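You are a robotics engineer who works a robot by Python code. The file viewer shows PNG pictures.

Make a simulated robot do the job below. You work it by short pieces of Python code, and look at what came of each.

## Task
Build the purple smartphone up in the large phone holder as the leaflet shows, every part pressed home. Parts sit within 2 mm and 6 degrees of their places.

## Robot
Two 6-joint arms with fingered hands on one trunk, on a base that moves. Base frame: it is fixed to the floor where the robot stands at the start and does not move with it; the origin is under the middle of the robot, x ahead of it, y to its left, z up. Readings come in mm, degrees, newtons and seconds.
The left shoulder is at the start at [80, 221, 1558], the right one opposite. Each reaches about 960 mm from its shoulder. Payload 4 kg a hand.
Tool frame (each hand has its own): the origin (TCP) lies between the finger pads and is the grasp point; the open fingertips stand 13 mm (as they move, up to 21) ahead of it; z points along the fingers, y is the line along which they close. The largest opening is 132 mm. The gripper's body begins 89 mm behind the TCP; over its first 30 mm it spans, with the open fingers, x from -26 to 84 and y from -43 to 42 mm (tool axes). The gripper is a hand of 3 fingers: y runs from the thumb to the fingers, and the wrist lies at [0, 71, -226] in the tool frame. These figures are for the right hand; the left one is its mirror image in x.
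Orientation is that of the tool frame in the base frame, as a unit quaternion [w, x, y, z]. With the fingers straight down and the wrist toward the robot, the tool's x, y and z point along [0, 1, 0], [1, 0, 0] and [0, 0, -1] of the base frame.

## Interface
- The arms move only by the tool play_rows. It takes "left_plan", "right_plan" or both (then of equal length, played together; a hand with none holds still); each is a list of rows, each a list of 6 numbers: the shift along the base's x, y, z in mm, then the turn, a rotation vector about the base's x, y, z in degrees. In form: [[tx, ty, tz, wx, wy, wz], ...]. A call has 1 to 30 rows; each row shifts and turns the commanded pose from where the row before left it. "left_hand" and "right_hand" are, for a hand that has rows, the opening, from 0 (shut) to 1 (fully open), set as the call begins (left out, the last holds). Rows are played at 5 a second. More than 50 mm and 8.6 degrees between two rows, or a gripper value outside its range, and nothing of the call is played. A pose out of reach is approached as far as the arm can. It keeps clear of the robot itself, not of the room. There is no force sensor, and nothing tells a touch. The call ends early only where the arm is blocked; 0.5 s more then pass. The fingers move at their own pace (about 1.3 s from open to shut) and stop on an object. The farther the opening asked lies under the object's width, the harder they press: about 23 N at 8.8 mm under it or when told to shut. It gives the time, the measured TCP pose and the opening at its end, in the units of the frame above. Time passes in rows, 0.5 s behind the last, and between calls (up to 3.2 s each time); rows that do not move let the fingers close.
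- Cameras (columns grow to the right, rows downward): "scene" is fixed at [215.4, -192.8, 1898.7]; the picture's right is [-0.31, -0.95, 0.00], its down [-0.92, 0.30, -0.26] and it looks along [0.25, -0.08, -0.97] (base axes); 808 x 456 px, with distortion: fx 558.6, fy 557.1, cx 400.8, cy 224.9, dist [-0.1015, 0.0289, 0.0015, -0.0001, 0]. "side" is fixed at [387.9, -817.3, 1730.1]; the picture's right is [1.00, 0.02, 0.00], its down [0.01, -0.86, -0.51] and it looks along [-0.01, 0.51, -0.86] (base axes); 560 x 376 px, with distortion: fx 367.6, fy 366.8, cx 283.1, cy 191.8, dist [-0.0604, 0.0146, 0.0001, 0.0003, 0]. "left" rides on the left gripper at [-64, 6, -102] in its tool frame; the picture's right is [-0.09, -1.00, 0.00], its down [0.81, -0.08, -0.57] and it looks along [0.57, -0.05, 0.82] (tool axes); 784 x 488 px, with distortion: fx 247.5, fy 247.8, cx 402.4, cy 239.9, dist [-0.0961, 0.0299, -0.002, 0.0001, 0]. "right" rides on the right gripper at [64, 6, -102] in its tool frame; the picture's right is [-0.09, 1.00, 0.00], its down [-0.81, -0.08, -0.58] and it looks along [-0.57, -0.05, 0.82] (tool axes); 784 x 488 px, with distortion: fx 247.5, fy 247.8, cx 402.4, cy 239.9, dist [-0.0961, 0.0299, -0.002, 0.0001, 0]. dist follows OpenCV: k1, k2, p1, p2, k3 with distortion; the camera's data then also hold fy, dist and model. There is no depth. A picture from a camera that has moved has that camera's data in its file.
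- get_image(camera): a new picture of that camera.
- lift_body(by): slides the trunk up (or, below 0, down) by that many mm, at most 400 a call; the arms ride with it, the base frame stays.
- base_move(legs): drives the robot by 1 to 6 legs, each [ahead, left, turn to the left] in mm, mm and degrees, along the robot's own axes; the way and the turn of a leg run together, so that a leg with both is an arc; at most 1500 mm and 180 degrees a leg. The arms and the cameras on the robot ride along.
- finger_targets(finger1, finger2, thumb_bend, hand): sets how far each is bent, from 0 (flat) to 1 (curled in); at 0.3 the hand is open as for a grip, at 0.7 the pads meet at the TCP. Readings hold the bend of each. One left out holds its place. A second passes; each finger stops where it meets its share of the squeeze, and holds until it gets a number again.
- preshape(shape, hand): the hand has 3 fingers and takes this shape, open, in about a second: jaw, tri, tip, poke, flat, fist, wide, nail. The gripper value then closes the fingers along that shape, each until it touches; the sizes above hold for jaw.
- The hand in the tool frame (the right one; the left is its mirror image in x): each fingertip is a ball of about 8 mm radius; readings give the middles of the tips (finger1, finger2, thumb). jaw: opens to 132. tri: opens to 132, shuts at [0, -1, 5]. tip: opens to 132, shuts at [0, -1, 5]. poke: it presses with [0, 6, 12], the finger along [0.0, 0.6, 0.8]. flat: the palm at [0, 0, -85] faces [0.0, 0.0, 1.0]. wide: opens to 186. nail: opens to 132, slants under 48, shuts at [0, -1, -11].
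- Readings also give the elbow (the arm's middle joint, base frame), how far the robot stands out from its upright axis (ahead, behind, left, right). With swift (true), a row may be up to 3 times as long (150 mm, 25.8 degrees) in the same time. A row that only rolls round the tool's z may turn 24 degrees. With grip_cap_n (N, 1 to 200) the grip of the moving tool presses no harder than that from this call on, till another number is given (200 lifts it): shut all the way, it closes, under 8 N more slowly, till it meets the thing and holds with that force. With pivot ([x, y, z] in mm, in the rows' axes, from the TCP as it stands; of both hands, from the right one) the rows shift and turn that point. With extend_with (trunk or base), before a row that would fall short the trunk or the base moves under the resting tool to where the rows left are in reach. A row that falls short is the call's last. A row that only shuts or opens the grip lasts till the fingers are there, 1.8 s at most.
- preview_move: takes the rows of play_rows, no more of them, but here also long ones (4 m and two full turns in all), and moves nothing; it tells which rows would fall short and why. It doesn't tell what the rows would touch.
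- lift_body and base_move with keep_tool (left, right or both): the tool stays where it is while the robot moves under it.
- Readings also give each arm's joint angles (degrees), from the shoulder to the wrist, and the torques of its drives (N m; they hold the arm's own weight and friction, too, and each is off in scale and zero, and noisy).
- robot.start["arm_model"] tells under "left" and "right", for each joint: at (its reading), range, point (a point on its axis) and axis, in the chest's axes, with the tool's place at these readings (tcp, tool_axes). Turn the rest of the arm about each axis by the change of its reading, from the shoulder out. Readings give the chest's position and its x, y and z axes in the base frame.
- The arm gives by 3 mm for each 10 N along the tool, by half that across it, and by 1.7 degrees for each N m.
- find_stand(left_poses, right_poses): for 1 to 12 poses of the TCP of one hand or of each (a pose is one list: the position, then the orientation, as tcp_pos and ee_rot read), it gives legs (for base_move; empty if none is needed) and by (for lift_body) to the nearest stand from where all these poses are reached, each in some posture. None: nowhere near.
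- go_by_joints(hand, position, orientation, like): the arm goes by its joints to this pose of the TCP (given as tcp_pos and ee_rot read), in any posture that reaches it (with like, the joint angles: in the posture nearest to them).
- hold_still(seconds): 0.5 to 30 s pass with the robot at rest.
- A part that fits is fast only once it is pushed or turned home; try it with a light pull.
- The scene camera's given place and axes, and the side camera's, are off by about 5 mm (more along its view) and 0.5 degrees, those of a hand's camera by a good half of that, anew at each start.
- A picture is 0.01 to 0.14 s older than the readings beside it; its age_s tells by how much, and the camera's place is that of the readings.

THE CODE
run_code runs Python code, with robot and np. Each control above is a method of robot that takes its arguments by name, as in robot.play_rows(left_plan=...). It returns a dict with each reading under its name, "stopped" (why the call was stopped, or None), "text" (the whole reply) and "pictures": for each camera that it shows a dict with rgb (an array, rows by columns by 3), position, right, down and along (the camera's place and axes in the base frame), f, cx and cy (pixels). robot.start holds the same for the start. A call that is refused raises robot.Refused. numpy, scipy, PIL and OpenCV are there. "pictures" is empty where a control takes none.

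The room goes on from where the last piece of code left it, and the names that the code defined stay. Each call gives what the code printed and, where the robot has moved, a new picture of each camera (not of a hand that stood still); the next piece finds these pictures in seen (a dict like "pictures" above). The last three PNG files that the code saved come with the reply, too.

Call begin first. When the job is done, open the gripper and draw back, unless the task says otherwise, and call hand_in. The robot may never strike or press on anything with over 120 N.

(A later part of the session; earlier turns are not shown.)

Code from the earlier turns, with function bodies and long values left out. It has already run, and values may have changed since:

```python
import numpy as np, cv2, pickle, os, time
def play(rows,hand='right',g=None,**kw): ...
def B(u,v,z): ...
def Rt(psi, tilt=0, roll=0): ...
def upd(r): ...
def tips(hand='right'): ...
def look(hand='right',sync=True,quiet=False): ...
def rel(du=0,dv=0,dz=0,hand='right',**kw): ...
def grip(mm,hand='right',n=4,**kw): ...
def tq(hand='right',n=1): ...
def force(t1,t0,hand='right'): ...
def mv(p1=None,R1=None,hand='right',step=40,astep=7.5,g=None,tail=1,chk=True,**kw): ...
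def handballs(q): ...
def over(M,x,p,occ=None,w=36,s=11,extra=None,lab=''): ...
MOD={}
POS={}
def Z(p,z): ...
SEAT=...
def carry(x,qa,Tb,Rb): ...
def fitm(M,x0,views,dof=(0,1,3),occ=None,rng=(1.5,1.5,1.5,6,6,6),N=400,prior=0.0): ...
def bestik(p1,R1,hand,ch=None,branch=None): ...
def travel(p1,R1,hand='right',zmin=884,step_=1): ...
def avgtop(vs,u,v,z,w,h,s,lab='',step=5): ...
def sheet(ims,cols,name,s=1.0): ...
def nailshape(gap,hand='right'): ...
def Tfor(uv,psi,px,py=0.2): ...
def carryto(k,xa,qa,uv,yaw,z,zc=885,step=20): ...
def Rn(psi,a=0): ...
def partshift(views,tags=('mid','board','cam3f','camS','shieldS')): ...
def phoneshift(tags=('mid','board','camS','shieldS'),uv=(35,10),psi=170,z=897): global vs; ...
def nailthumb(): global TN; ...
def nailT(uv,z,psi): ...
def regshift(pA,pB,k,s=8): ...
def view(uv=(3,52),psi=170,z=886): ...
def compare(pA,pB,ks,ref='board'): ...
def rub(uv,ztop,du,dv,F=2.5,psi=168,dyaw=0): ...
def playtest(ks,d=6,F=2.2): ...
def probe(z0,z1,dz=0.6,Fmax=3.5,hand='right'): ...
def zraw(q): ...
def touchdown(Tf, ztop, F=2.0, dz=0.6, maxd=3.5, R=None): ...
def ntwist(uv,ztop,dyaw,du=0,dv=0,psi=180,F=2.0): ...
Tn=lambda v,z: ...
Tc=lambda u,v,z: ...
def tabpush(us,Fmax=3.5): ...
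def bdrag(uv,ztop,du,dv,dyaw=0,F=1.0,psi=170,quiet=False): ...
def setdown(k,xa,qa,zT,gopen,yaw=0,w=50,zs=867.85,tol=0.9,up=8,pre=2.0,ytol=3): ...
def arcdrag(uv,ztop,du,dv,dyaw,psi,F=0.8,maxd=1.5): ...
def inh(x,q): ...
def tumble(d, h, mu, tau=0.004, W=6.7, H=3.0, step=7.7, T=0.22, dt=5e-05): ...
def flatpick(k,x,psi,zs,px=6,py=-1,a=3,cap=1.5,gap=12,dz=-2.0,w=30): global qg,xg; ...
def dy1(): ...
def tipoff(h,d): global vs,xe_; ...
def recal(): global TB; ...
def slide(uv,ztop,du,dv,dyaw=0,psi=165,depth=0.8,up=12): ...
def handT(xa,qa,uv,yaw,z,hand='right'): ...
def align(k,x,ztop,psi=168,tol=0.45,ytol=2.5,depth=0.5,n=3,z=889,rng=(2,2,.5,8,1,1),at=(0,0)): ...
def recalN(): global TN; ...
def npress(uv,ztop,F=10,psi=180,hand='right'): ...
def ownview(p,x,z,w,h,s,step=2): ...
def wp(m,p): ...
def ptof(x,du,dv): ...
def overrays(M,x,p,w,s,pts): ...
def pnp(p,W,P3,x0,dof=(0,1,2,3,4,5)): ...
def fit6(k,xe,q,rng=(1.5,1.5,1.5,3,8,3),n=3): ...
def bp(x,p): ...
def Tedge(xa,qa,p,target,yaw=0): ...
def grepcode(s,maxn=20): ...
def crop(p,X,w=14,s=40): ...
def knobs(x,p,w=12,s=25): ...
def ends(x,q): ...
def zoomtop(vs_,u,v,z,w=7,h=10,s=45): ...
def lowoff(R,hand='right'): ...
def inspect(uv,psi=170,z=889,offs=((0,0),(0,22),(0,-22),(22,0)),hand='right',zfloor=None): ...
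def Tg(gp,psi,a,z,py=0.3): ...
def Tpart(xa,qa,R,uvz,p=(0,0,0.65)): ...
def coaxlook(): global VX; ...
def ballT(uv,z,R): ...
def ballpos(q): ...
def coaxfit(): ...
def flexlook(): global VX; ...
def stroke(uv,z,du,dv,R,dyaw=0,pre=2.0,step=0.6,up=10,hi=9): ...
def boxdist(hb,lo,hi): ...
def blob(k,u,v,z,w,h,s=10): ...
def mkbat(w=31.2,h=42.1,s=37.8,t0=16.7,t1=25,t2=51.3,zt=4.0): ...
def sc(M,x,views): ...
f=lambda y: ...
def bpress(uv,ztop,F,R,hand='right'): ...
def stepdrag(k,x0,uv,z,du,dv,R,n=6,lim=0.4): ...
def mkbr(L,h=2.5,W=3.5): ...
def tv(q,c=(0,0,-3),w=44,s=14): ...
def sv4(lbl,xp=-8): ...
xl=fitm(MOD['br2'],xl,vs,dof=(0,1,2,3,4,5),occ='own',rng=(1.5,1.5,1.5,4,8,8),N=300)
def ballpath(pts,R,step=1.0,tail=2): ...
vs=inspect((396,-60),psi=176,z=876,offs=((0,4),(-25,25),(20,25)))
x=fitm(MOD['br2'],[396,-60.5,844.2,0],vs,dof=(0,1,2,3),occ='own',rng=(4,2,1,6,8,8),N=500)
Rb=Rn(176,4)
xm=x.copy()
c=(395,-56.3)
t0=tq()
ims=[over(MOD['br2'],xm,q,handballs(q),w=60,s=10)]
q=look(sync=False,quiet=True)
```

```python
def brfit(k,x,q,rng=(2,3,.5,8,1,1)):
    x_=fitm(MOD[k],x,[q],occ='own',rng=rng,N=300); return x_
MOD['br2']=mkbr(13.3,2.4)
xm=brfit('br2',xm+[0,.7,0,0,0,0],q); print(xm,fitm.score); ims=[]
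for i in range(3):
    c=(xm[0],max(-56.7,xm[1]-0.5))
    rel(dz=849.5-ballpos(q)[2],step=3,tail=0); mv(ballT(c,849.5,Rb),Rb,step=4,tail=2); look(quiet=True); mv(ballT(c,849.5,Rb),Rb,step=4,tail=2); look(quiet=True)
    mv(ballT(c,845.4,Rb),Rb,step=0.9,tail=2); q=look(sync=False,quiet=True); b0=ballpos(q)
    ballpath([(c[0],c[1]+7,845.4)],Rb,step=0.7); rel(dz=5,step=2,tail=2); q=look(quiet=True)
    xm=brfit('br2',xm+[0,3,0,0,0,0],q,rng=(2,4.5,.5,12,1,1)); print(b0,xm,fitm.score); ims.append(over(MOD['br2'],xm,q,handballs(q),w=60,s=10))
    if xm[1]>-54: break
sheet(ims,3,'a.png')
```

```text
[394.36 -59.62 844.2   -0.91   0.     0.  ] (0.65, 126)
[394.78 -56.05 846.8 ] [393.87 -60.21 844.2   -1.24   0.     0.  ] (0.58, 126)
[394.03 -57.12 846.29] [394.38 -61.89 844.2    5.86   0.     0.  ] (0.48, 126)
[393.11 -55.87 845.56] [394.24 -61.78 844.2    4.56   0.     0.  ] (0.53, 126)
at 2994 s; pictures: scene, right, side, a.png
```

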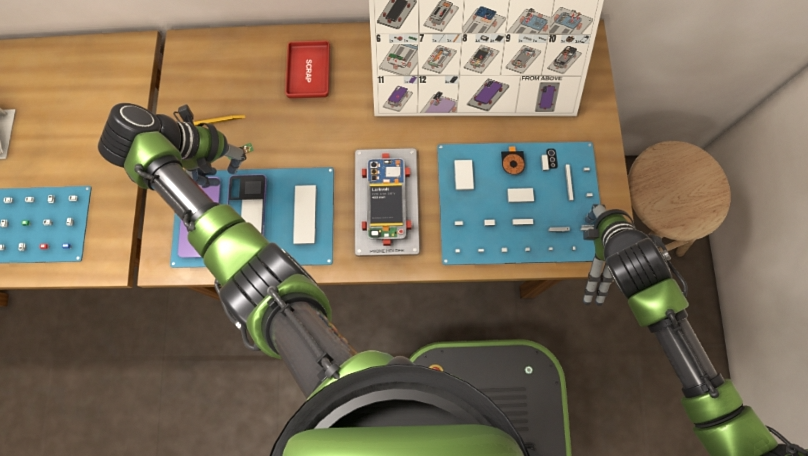

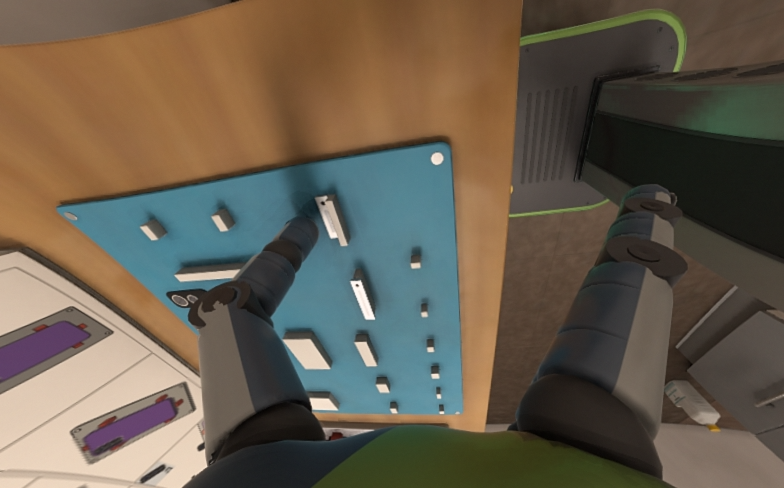

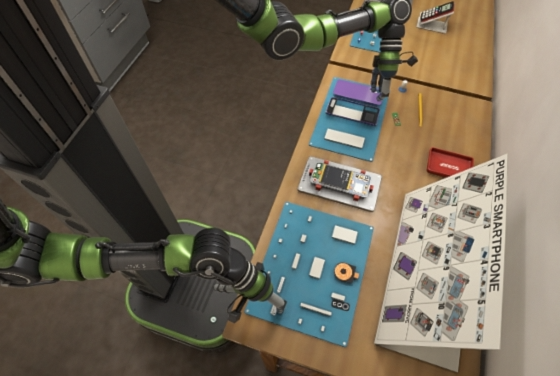

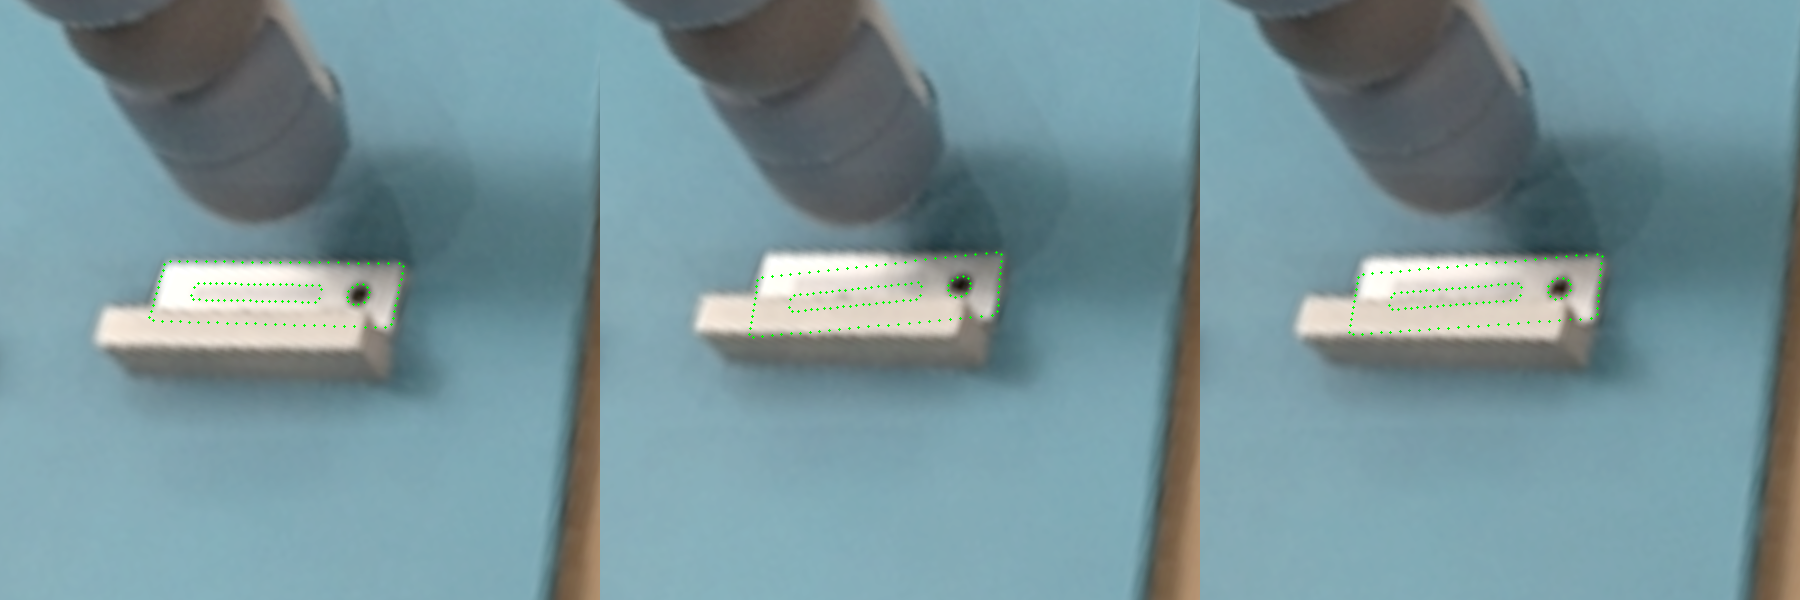

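```python
Rb=Rn(176,6); ims=[]
rel(dz=6,step=3,tail=0)
c=(416.5,-55.6)
mv(ballT(c,856,Rb),Rb,step=10,tail=1); look(quiet=True)
for i in range(2): mv(ballT(c,848,Rb),Rb,step=4,tail=2); q=look(quiet=True)
t0=tq(); mv(ballT(c,845.0,Rb),Rb,step=1,tail=2); q=look(quiet=True); print(ballpos(q),force(tq(),t0))
for uu in (406,396,386):
    ballpath([(uu,-55.6,844.9)],Rb,step=1.0); q=look(quiet=True); print(ballpos(q),force(tq(),t0),q['n'])
    xm=np.array([uu-5.2-13.3,-60.7,844.2,0,0,0]); ims.append(over(MOD['br2'],xm,q,handballs(q),w=70,s=9))
sheet(ims,3,'a.png')
```

```text
[416.22 -55.42 846.22] [-0.13  0.13 -0.01]
[407.47 -55.65 844.83] [-0.25  0.13 -0.51] 1
[394.53 -54.31 844.42] [-0.22 -0.01 -0.5 ] 2
[387.47 -55.28 845.16] [-0.19 -0.3  -0.09] 2
at 3009 s; pictures: scene, right, side, a.png
```

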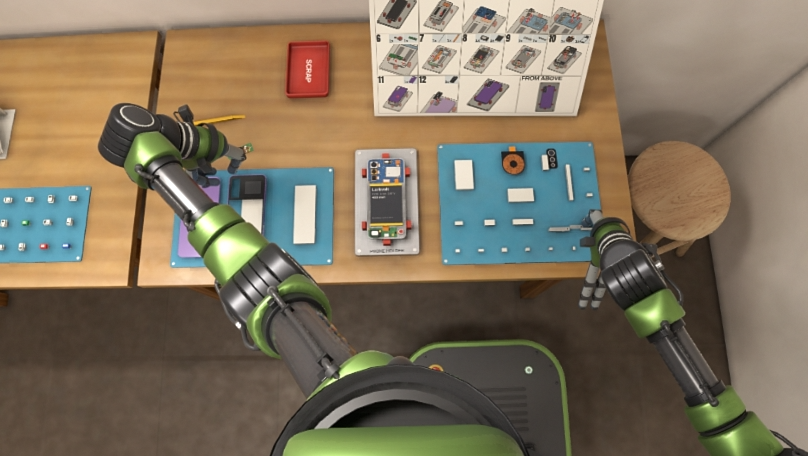

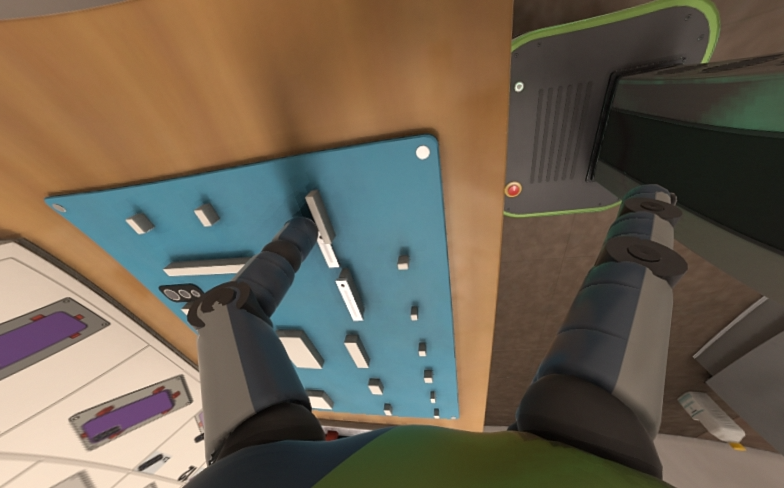

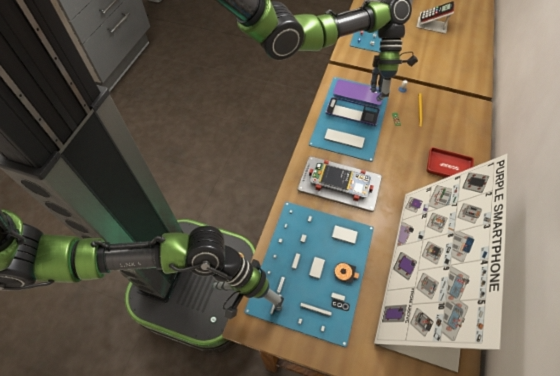

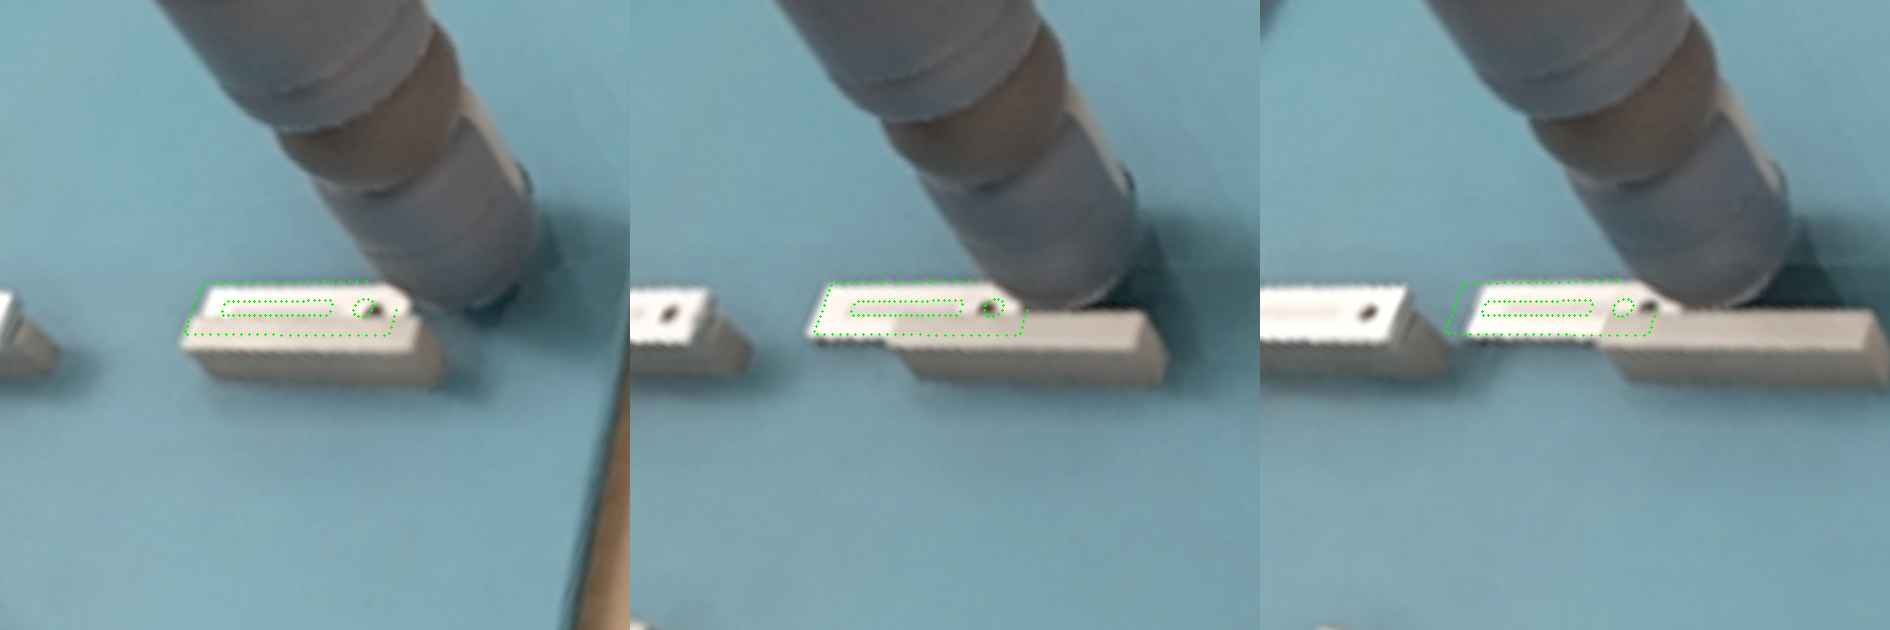

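```python
ballpath([(384.0,-55.4,844.9)],Rb,step=1.0); rel(du=2,dz=2,step=2,tail=0); rel(dz=12,step=4,tail=0); ims=[]
c=(366.3,-73)
mv(ballT(c,859,Rb),Rb,step=10,tail=2); q=look(quiet=True)
xm=brfit('br2',np.array([367,-60.7,844.2,0,0,0]),q,rng=(3,2,1,5,1,1)); print(xm,fitm.score,ballpos(q))
for i in range(2): mv(ballT(c,857.5,Rb),Rb,step=4,tail=2); q=look(quiet=True)
print(ballpos(q)); t0=tq(); mv(ballT(c,845.0,Rb),Rb,step=1.5,tail=2); q=look(quiet=True); print(ballpos(q),force(tq(),t0)); ims.append(over(MOD['br2'],xm,q,handballs(q),w=70,s=9))
ballpath([(366.3,-64,844.9)],Rb,step=1.0); q=look(quiet=True)
xm=brfit('br2',xm+[0,5,0,0,0,0],q,rng=(2,3,1,25,1,1)); print(xm,fitm.score,ballpos(q)); ims.append(over(MOD['br2'],xm,q,handballs(q),w=70,s=9))
sheet(ims,3,'a.png')
```

```text
[366.82 -61.06 844.2    0.99   0.     0.  ] (0.73, 70) [366.26 -74.56 860.09]
[366.37 -72.74 857.34]
[365.84 -72.63 845.49] [ 0.23 -1.36  1.69]
[366.85 -52.87 844.2   -4.25   0.     0.  ] (0.96, 42) [366.43 -64.15 843.69]
at 3021 s; pictures: scene, right, side, a.png
```

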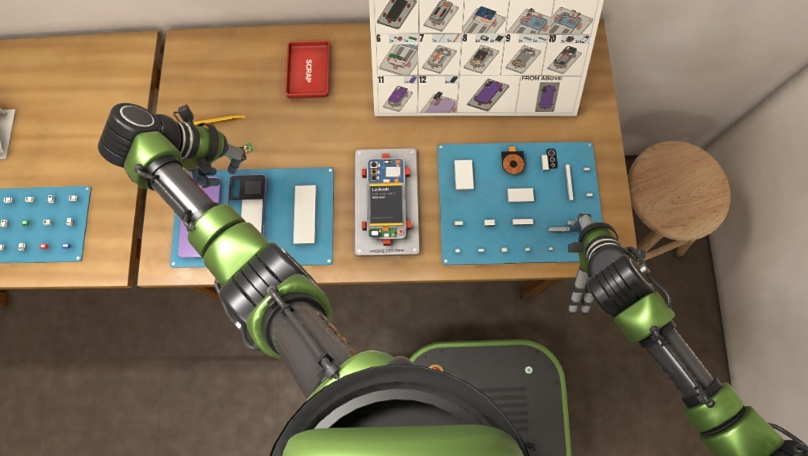

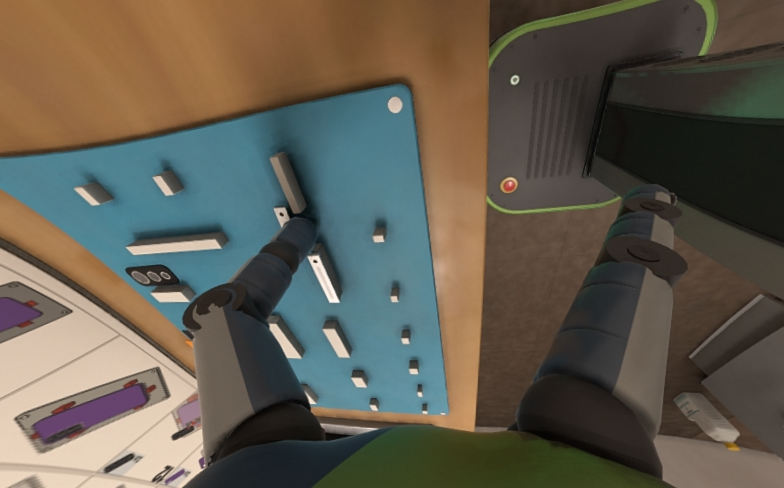

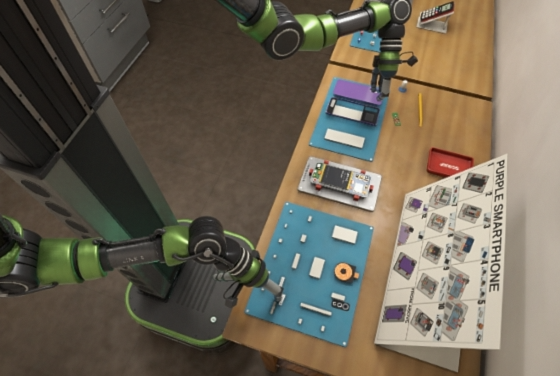

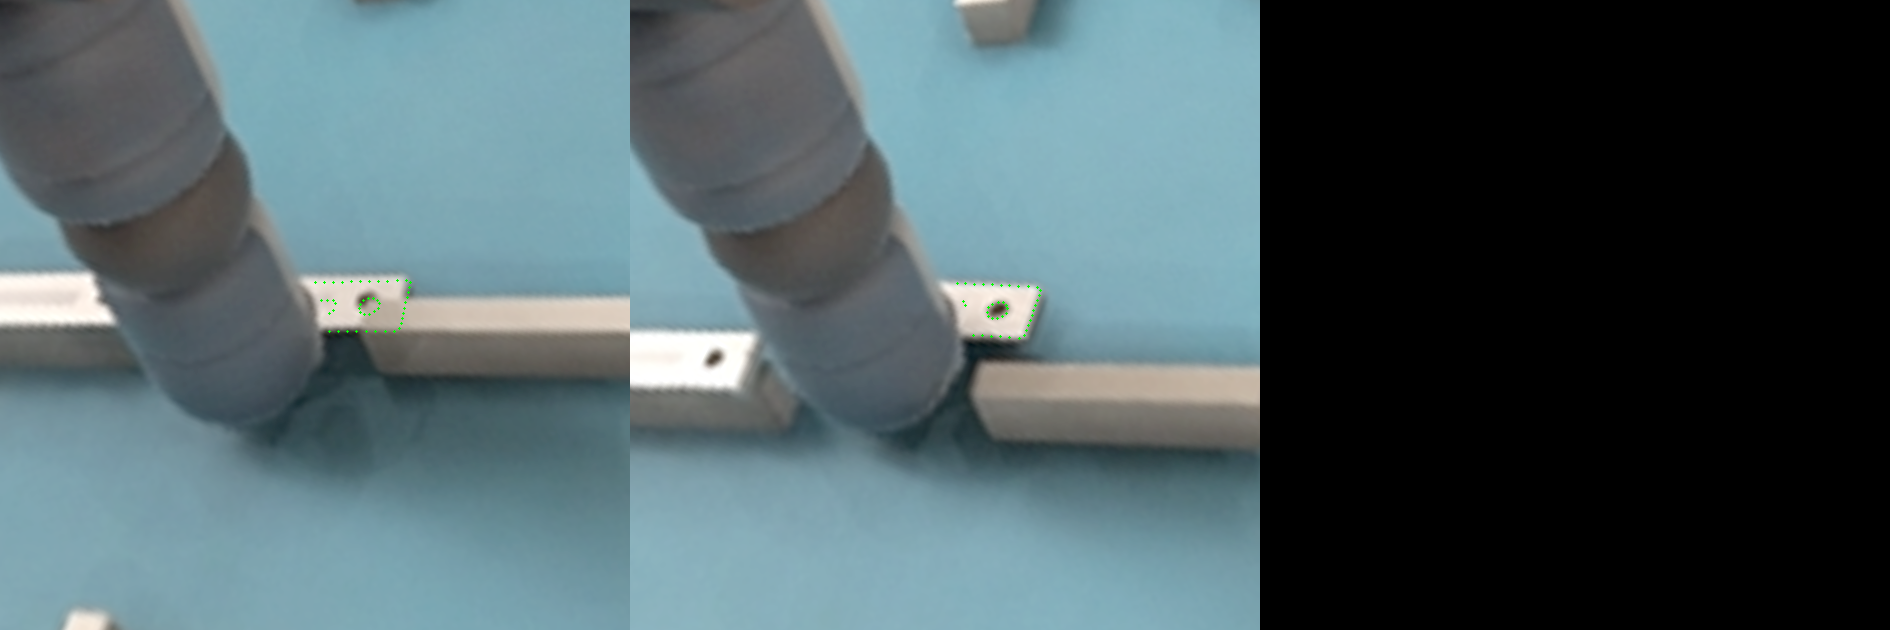

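```python
ims=[]
ballpath([(367.5,-64.3,844.5),(367.7,-58,844.6)],Rb,step=1.0); q=look(quiet=True)
xm=brfit('br2',xm+[0,6,0,0,0,0],q,rng=(2,3,1,15,1,1)); print(xm,fitm.score,ballpos(q))
cu=xm[0]-np.clip(xm[3]*0.4,-3,3); b=ballpos(q)
ballpath([(cu,b[1]-0.5,b[2]),(cu,b[1]+5.5,b[2])],Rb,step=1.0); rel(dv=-1,dz=2,step=2,tail=0); rel(dz=14,step=5,tail=0)
vs=inspect((367,-41),psi=176,z=876,offs=((0,0),(20,15)))
xm=fitm(MOD['br2'],xm+[0,6,0,0,0,0],vs,occ='own',rng=(3,3,1,15,1,1),N=400); print(xm,fitm.score)
sheet([over(MOD['br2'],xm,p,handballs(p),w=80,s=8) for p in vs],3,'a.png')
```

```text
[367.42 -47.68 844.2   -4.9    0.     0.  ] (1.0, 36) [367.72 -57.99 844.93]
[368.88 -41.93 844.2   -3.51   0.     0.  ] (0.69, 252)
at 3031 s; pictures: scene, right, side, a.png
```

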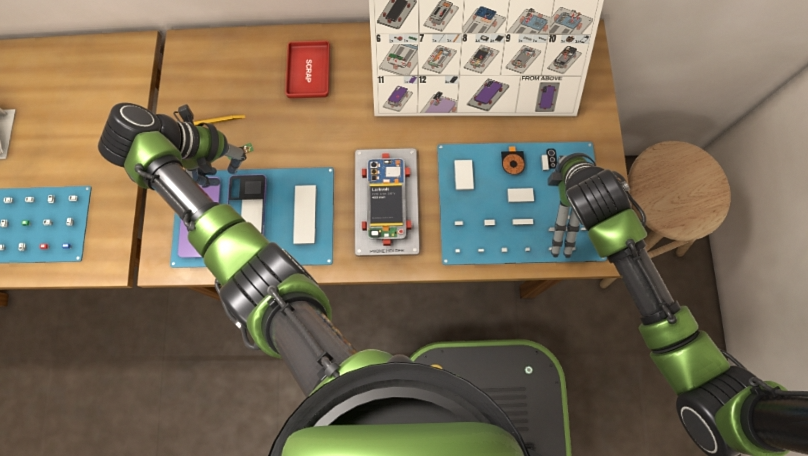

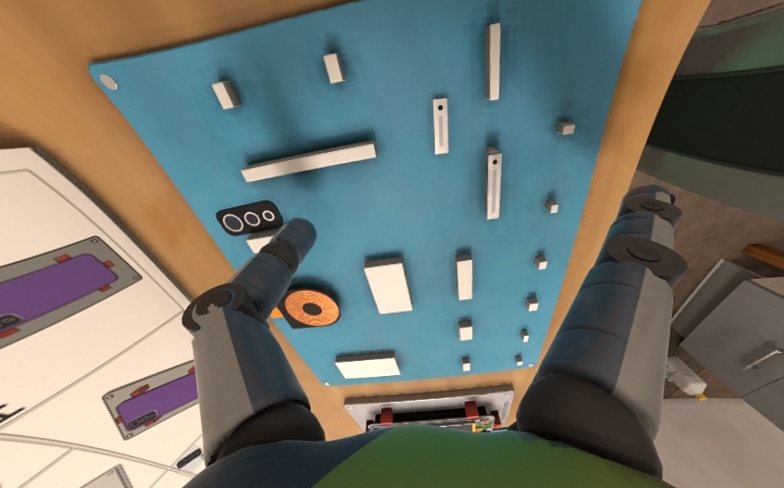

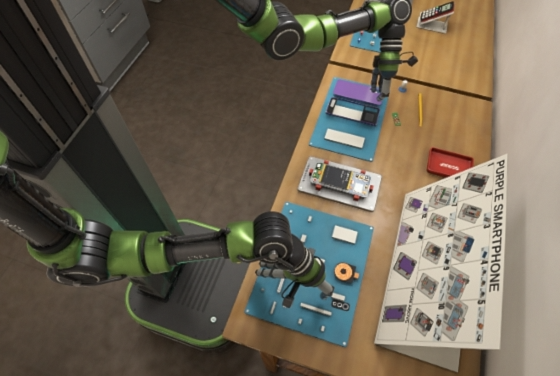

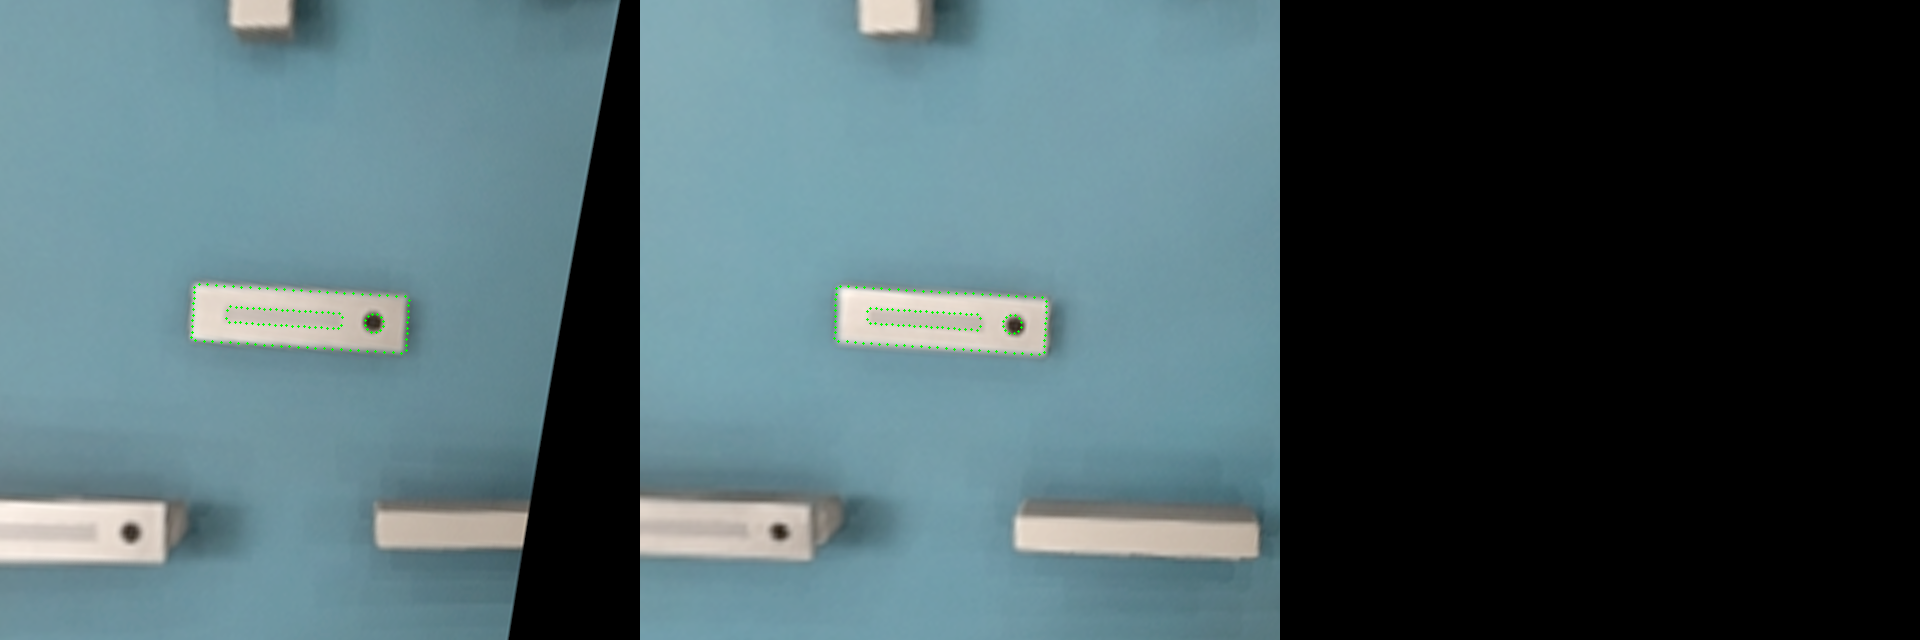

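```python
POS['br2']=xm.copy()
mv(B(330,-10,925),Rt(176),tail=0); upd(robot.preshape(shape='jaw',hand='right')); grip(30,n=2)
psi=-90+xm[3]+13
print([bestik(B(*p),Rn(psi,2.5),'right') for p in ((369,-36,843),(369,-36,885),(5,-58,870),(340,-10,925))])
travel(B(340,-10,925),Rn(psi,2.5)); look(); nailshape(26)
Tp=Tfor(xm,psi,-6,-2); mv(Z(Tp,868),Rn(psi,2.5),tail=2); q=look()
x=fitm(MOD['br2'],xm,[q],occ='own',N=100); print(x,fitm.score)
sheet([over(MOD['br2'],x,q,handballs(q),w=80,s=10)],1,'a.png')
```

```text
[(array([ -2.53,  -0.18,   0.  ,  87.72,  42.32, -92.7 ,  83.59]), np.float64(22.29780131156545)), (array([ -2.51,  -0.76,   0.  ,  95.39,  42.77, -97.93,  88.39]), np.float64(17.067226683154033)), (array([-46.82,  23.72,   0.  ,  60.55,  37.83, -61.01, 115.88]), np.float64(53.99310057036828)), (array([ -6.41,   3.73,   0.  ,  96.93,  43.33, -99.71,  95.42]), np.float64(15.290950767714293))]
look r 1543 T [340.35 -10.8  924.9 ] dev [ 0.35 -0.8  -0.1 ] rot [-0.29 -0.09 -0.13] n 5 sz 0.25
nail 24.8 [[12.2, 20.9, -11.2], [-11.6, 20.9, -11.1], [0.1, -21.6, -12.1]] [0.68, 0.67, 0.48]
look r 1544 T [369.14 -35.54 868.69] dev [-0.72  0.14  0.69] rot [0.09 0.35 0.34] n 1 sz 0.38
[368.98 -41.75 844.2   -3.44   0.     0.  ] (0.68, 126)
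at 3051 s; pictures: scene, right, side, a.png
```

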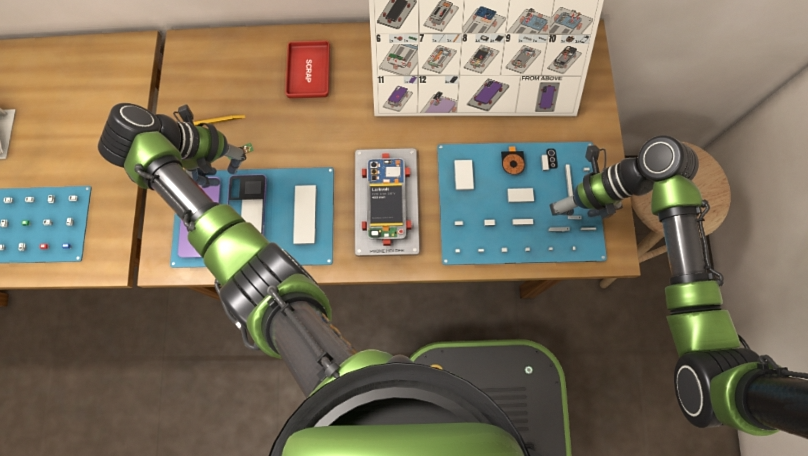

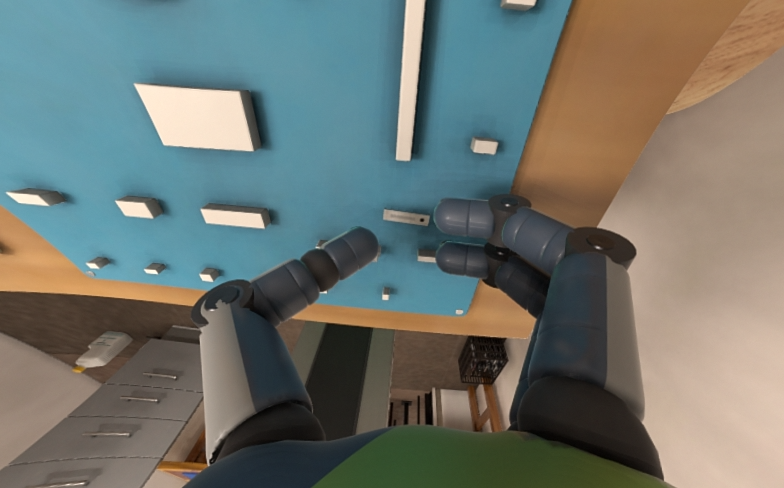

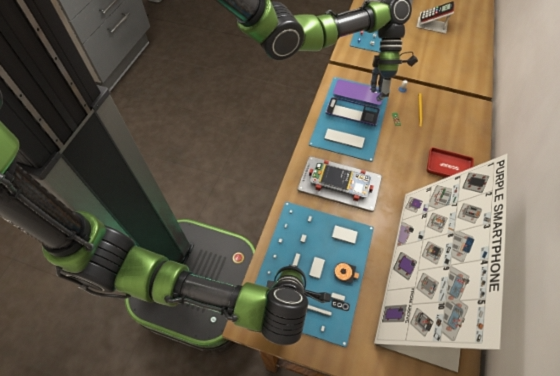

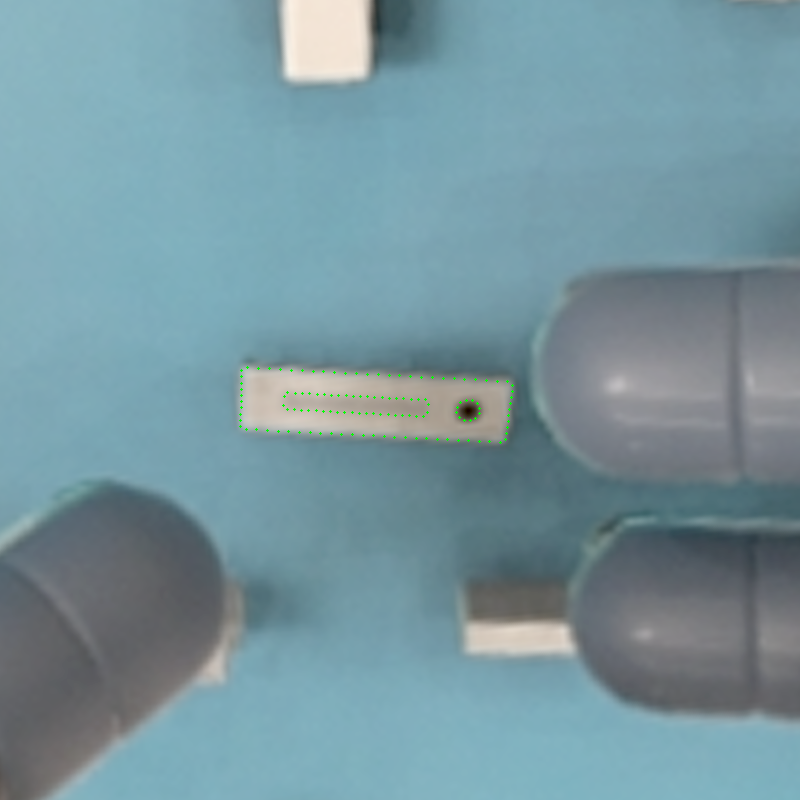

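```python
xh,q,ims=flatpick('br2',x,psi,844.2,px=-6,py=-2,a=2.5,cap=1.5,gap=23,dz=-2.0,w=50)
sheet([cv2.resize(i,None,fx=1.8,fy=1.8) for i in ims],2,'a.png')
```

```text
seen [369.08 -41.94 844.2   -3.54] (0.71, 126)
settle r 1549 T [369.99 -36.02 845.89] err [-0.08 -0.32  0.19] rot [-0.11 -0.35 -0.29] n 1 it 2
look r 1550 T [369.64 -35.87 843.02] dev [-0.43 -0.17  0.82] rot [-0.16  0.01  0.25] n 1 sz 0.34
nail 10.5 [[12.2, 7.8, -10.5], [-11.9, 16.9, -10.7], [0.2, -16.3, -11.0]] [0.75, 0.7, 0.52]
shut [369.79 -43.85 844.2    8.05] (0.66, 91) (array([-7.95, -1.33, -0.89]), 88.3)
nail 10.4 [[12.2, 7.8, -10.5], [-11.9, 16.9, -10.7], [0.2, -16.3, -11.0]] [0.75, 0.7, 0.52]
lifted [369.93 -43.82 849.32   7.7 ] (0.67, 91) (array([-7.86, -1.37, -0.89]), 87.9)
at 3061 s; pictures: scene, right, side, a.png
```

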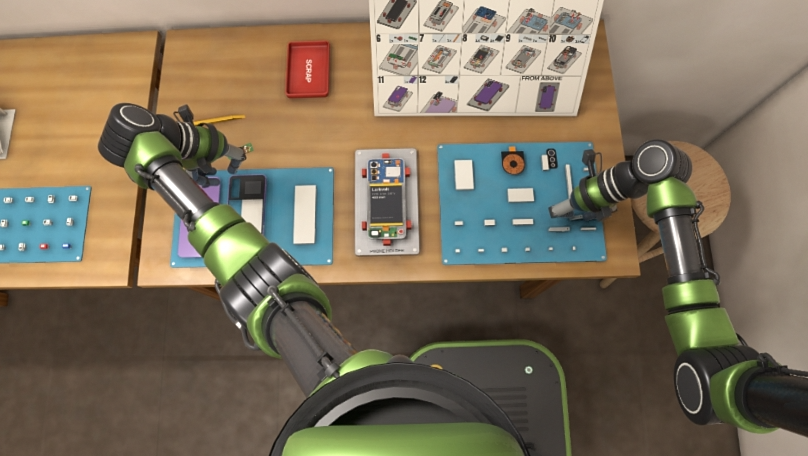

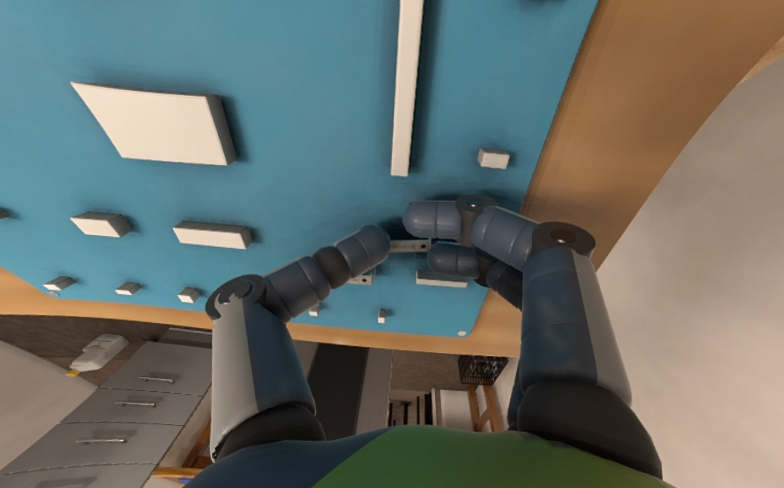

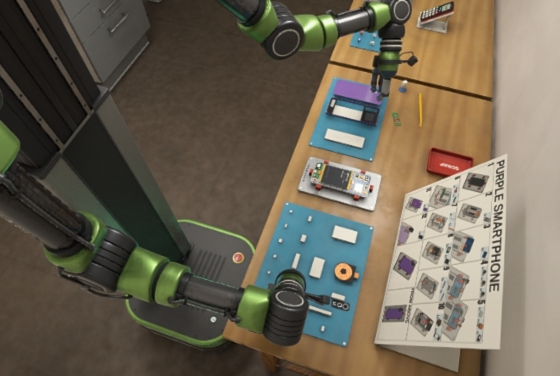

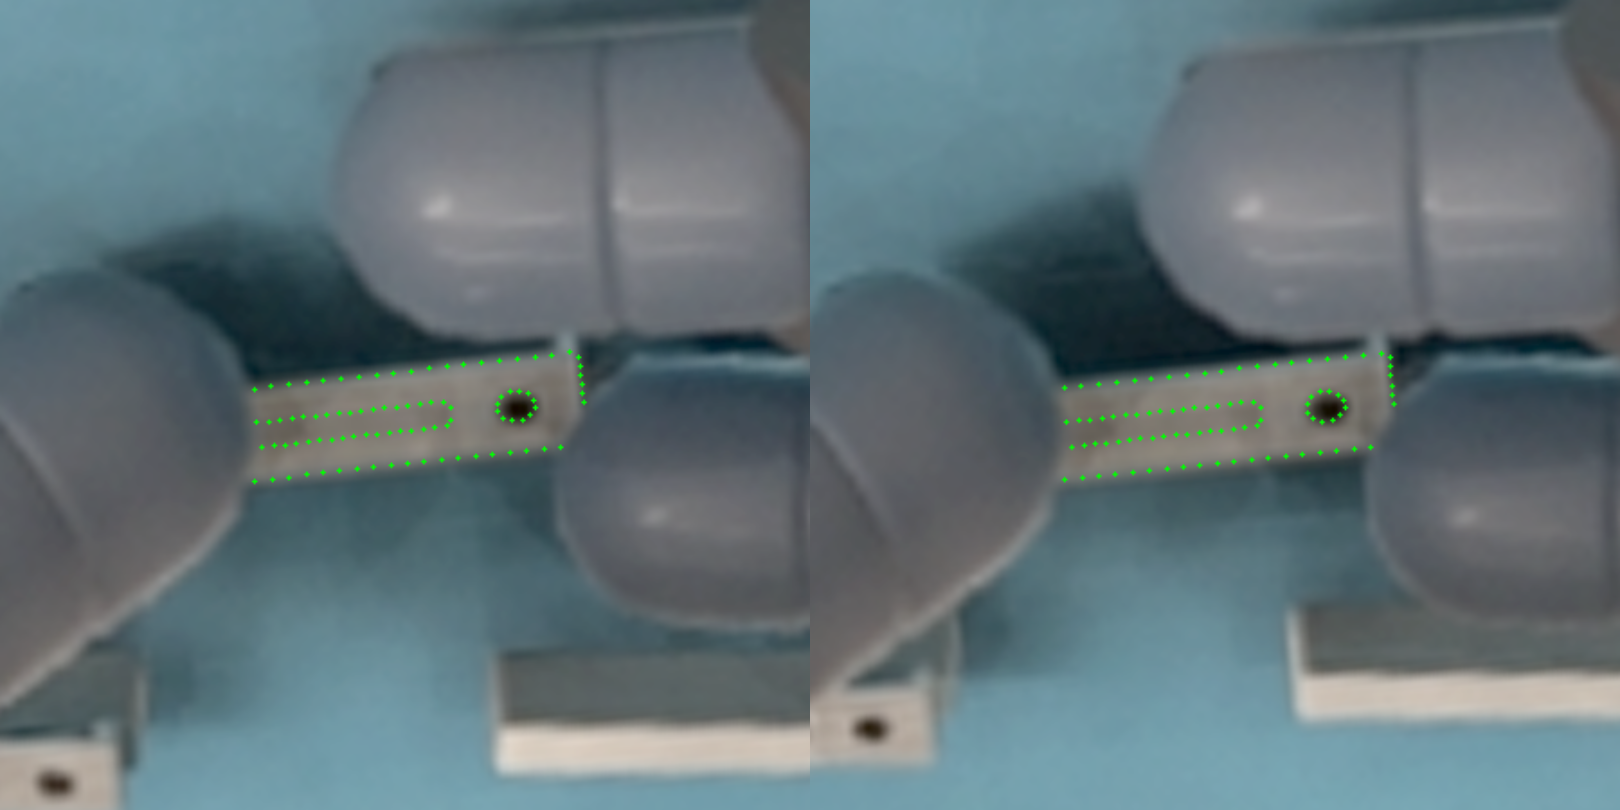

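```python
qa=q; xa=xh.copy()
play([[0,0,2,0,0,0],[3,0,-2,0,0,0],[-6,0,2,0,0,0],[3,0,-2,0,0,0],[0]*6]); upd(robot.hold_still(seconds=3)); q=look()
xe=carry(xa,qa,q['T'],q['R']); x=fitm(MOD['br2'],xe,[q],occ='own',rng=(1,1,1,4,6,6),N=100); print(inh(xa,qa),inh(x,q),fitm.score); tips()
x6=fit6('br2',x,q,rng=(1,1,1,3,10,3))
```

```text
look r 1553 T [369.47 -35.69 848.39] dev [-0.43  0.17  0.03] rot [-0.02 -0.   -0.01] n 1 sz 0.35
(array([-7.86, -1.37, -0.89]), 87.9) (array([-7.86, -1.38, -0.89]), 87.9) (0.67, 91)
nail 10.4 [[12.2, 7.8, -10.5], [-11.9, 16.9, -10.7], [0.2, -16.3, -11.0]] [0.75, 0.7, 0.52]
   [369.79 -45.73 847.26   6.84 -11.67   0.65] (0.7, 92)
   [369.64 -45.64 847.38   4.29 -11.37   4.72] (0.7, 93)
   [369.89 -47.15 845.47   1.43 -14.44   9.59] (0.7, 94)
at 3065 s; pictures: scene, side
```

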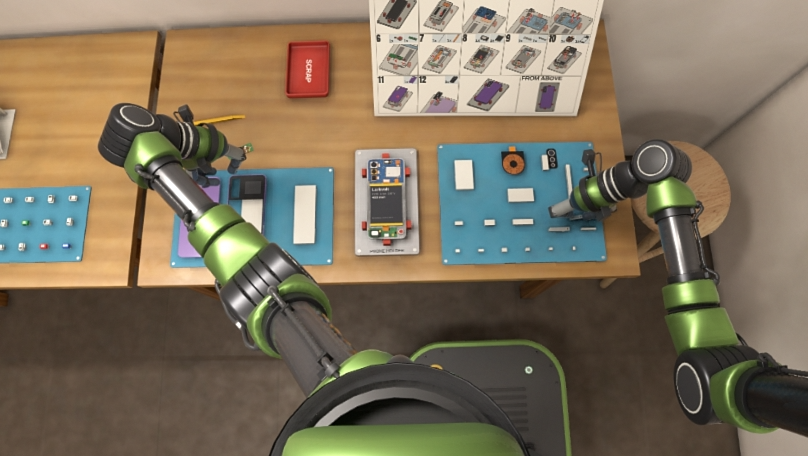

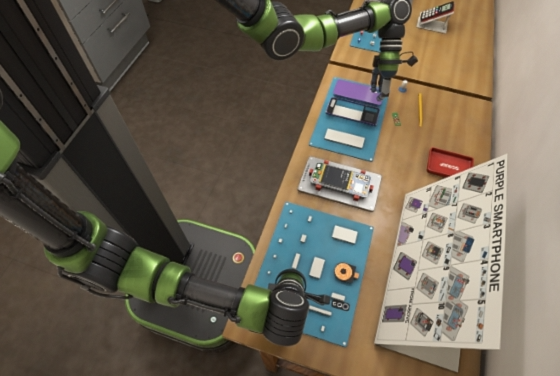

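```python
qa=q; xa=x.copy()
xh,q=carryto('br2',xa,qa,SEAT['br2'][:2],0,876,zc=884,step=25)
print(inh(xh,q))
sheet([over(MOD['br2'],xh,q,handballs(q),w=60,s=14,extra=SEAT['br2'])],1,'a.png')
```

```text
look r 1554 T [  6.57 -57.04 883.49] dev [ 0.37 -1.04 -0.51] rot [-0.01  0.18  0.29] n 12 sz 0.18
nail 10.4 [[12.2, 7.8, -10.5], [-11.9, 16.9, -10.7], [0.2, -16.3, -11.0]] [0.75, 0.7, 0.52]
look r 1555 T [  6.38 -54.79 876.5 ] dev [0.17 1.2  0.5 ] rot [-0.11  0.11 -0.21] n 10 sz 0.20
[  5.3  -62.69 877.49  -0.21] -> [  5.39 -62.65 877.49  -0.3 ] (0.57, 92)
(array([-7.82, -1.28, -0.89]), 87.8)
at 3071 s; pictures: scene, right, side, a.png
```

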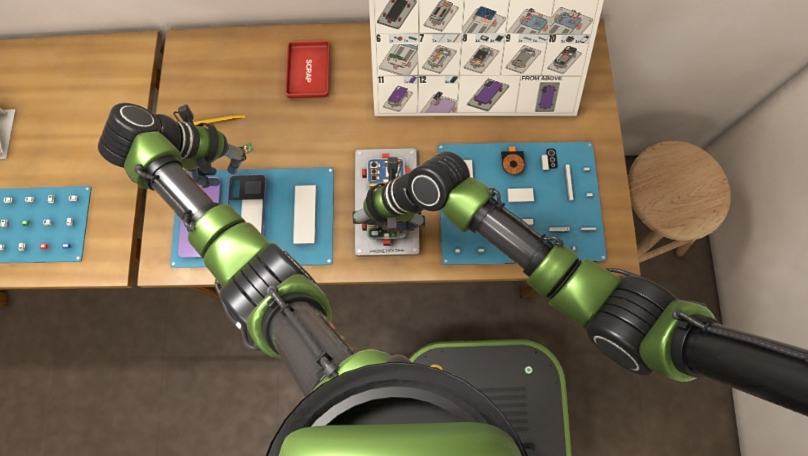

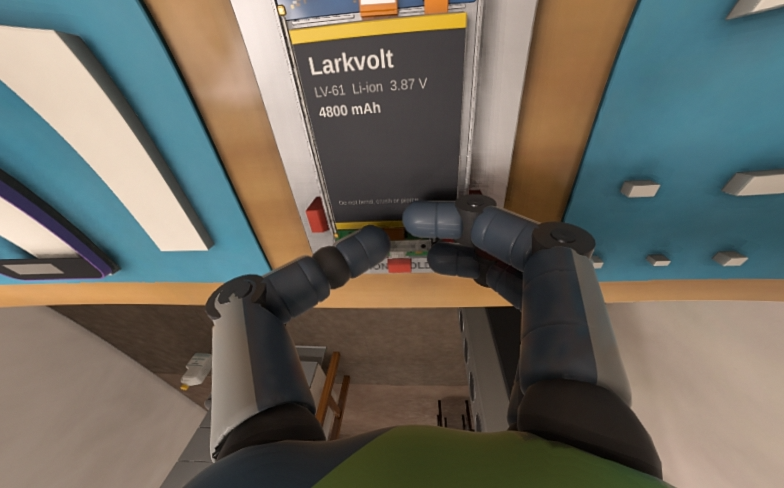

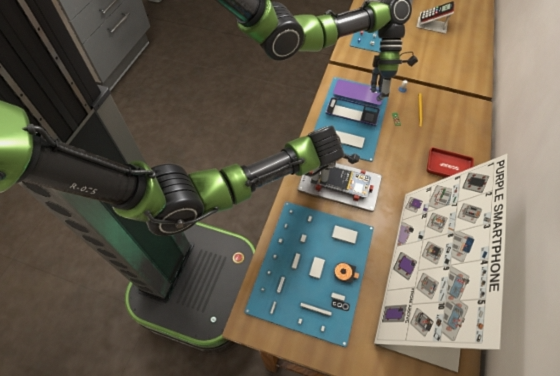

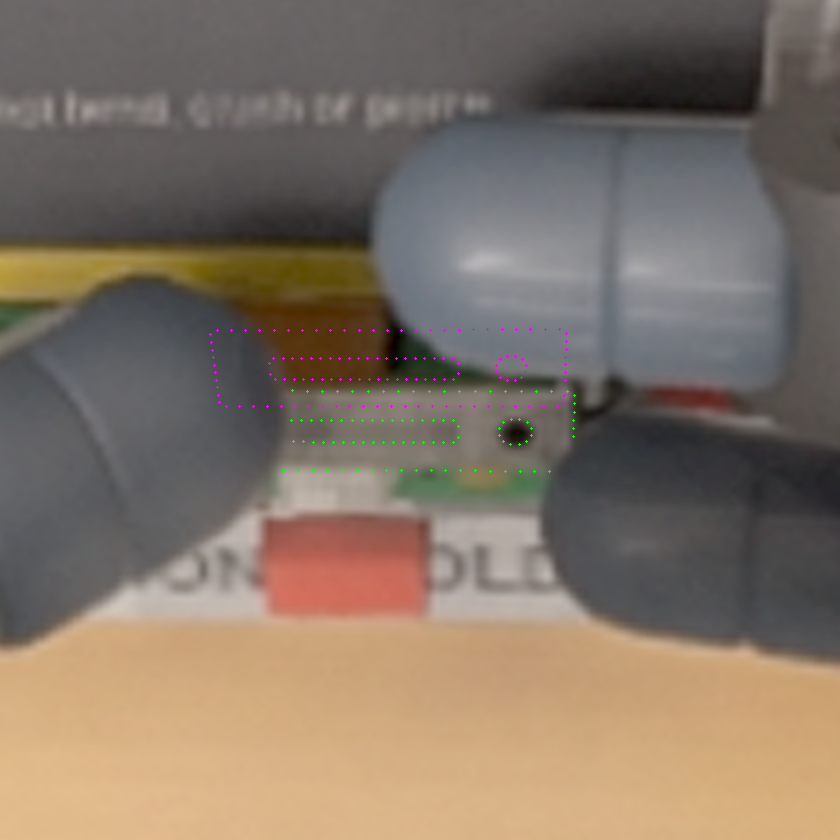

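```python
x=setdown('br2',xh,q,870.4,24,yaw=0,w=50,zs=867.85,tol=0.6,up=8,pre=2.0,ytol=2)
```

```text
aim 1556 [  5.31 -63.83 873.69  -0.33] Tz 872.71 n 9
aim 1557 [  5.39 -63.86 871.68  -0.06] Tz 870.69 n 10
F [-0.36  0.   -1.09]
held [  5.4  -63.85 871.68  -0.49] (0.69, 91)
nail 23.2 [[11.7, 20.0, -11.2], [-12.2, 20.8, -10.2], [0.2, -20.8, -11.2]] [0.68, 0.67, 0.48]
look r 1558 T [  6.24 -56.03 878.25] dev [-0.11 -0.04 -0.44] rot [ 0.04 -0.03  0.03] n 12 sz 0.17
landed [  5.59 -62.9  867.85   0.29] (0.76, 126) err [0.44 1.  ]
at 3076 s; pictures: scene, right, side, a.png
```

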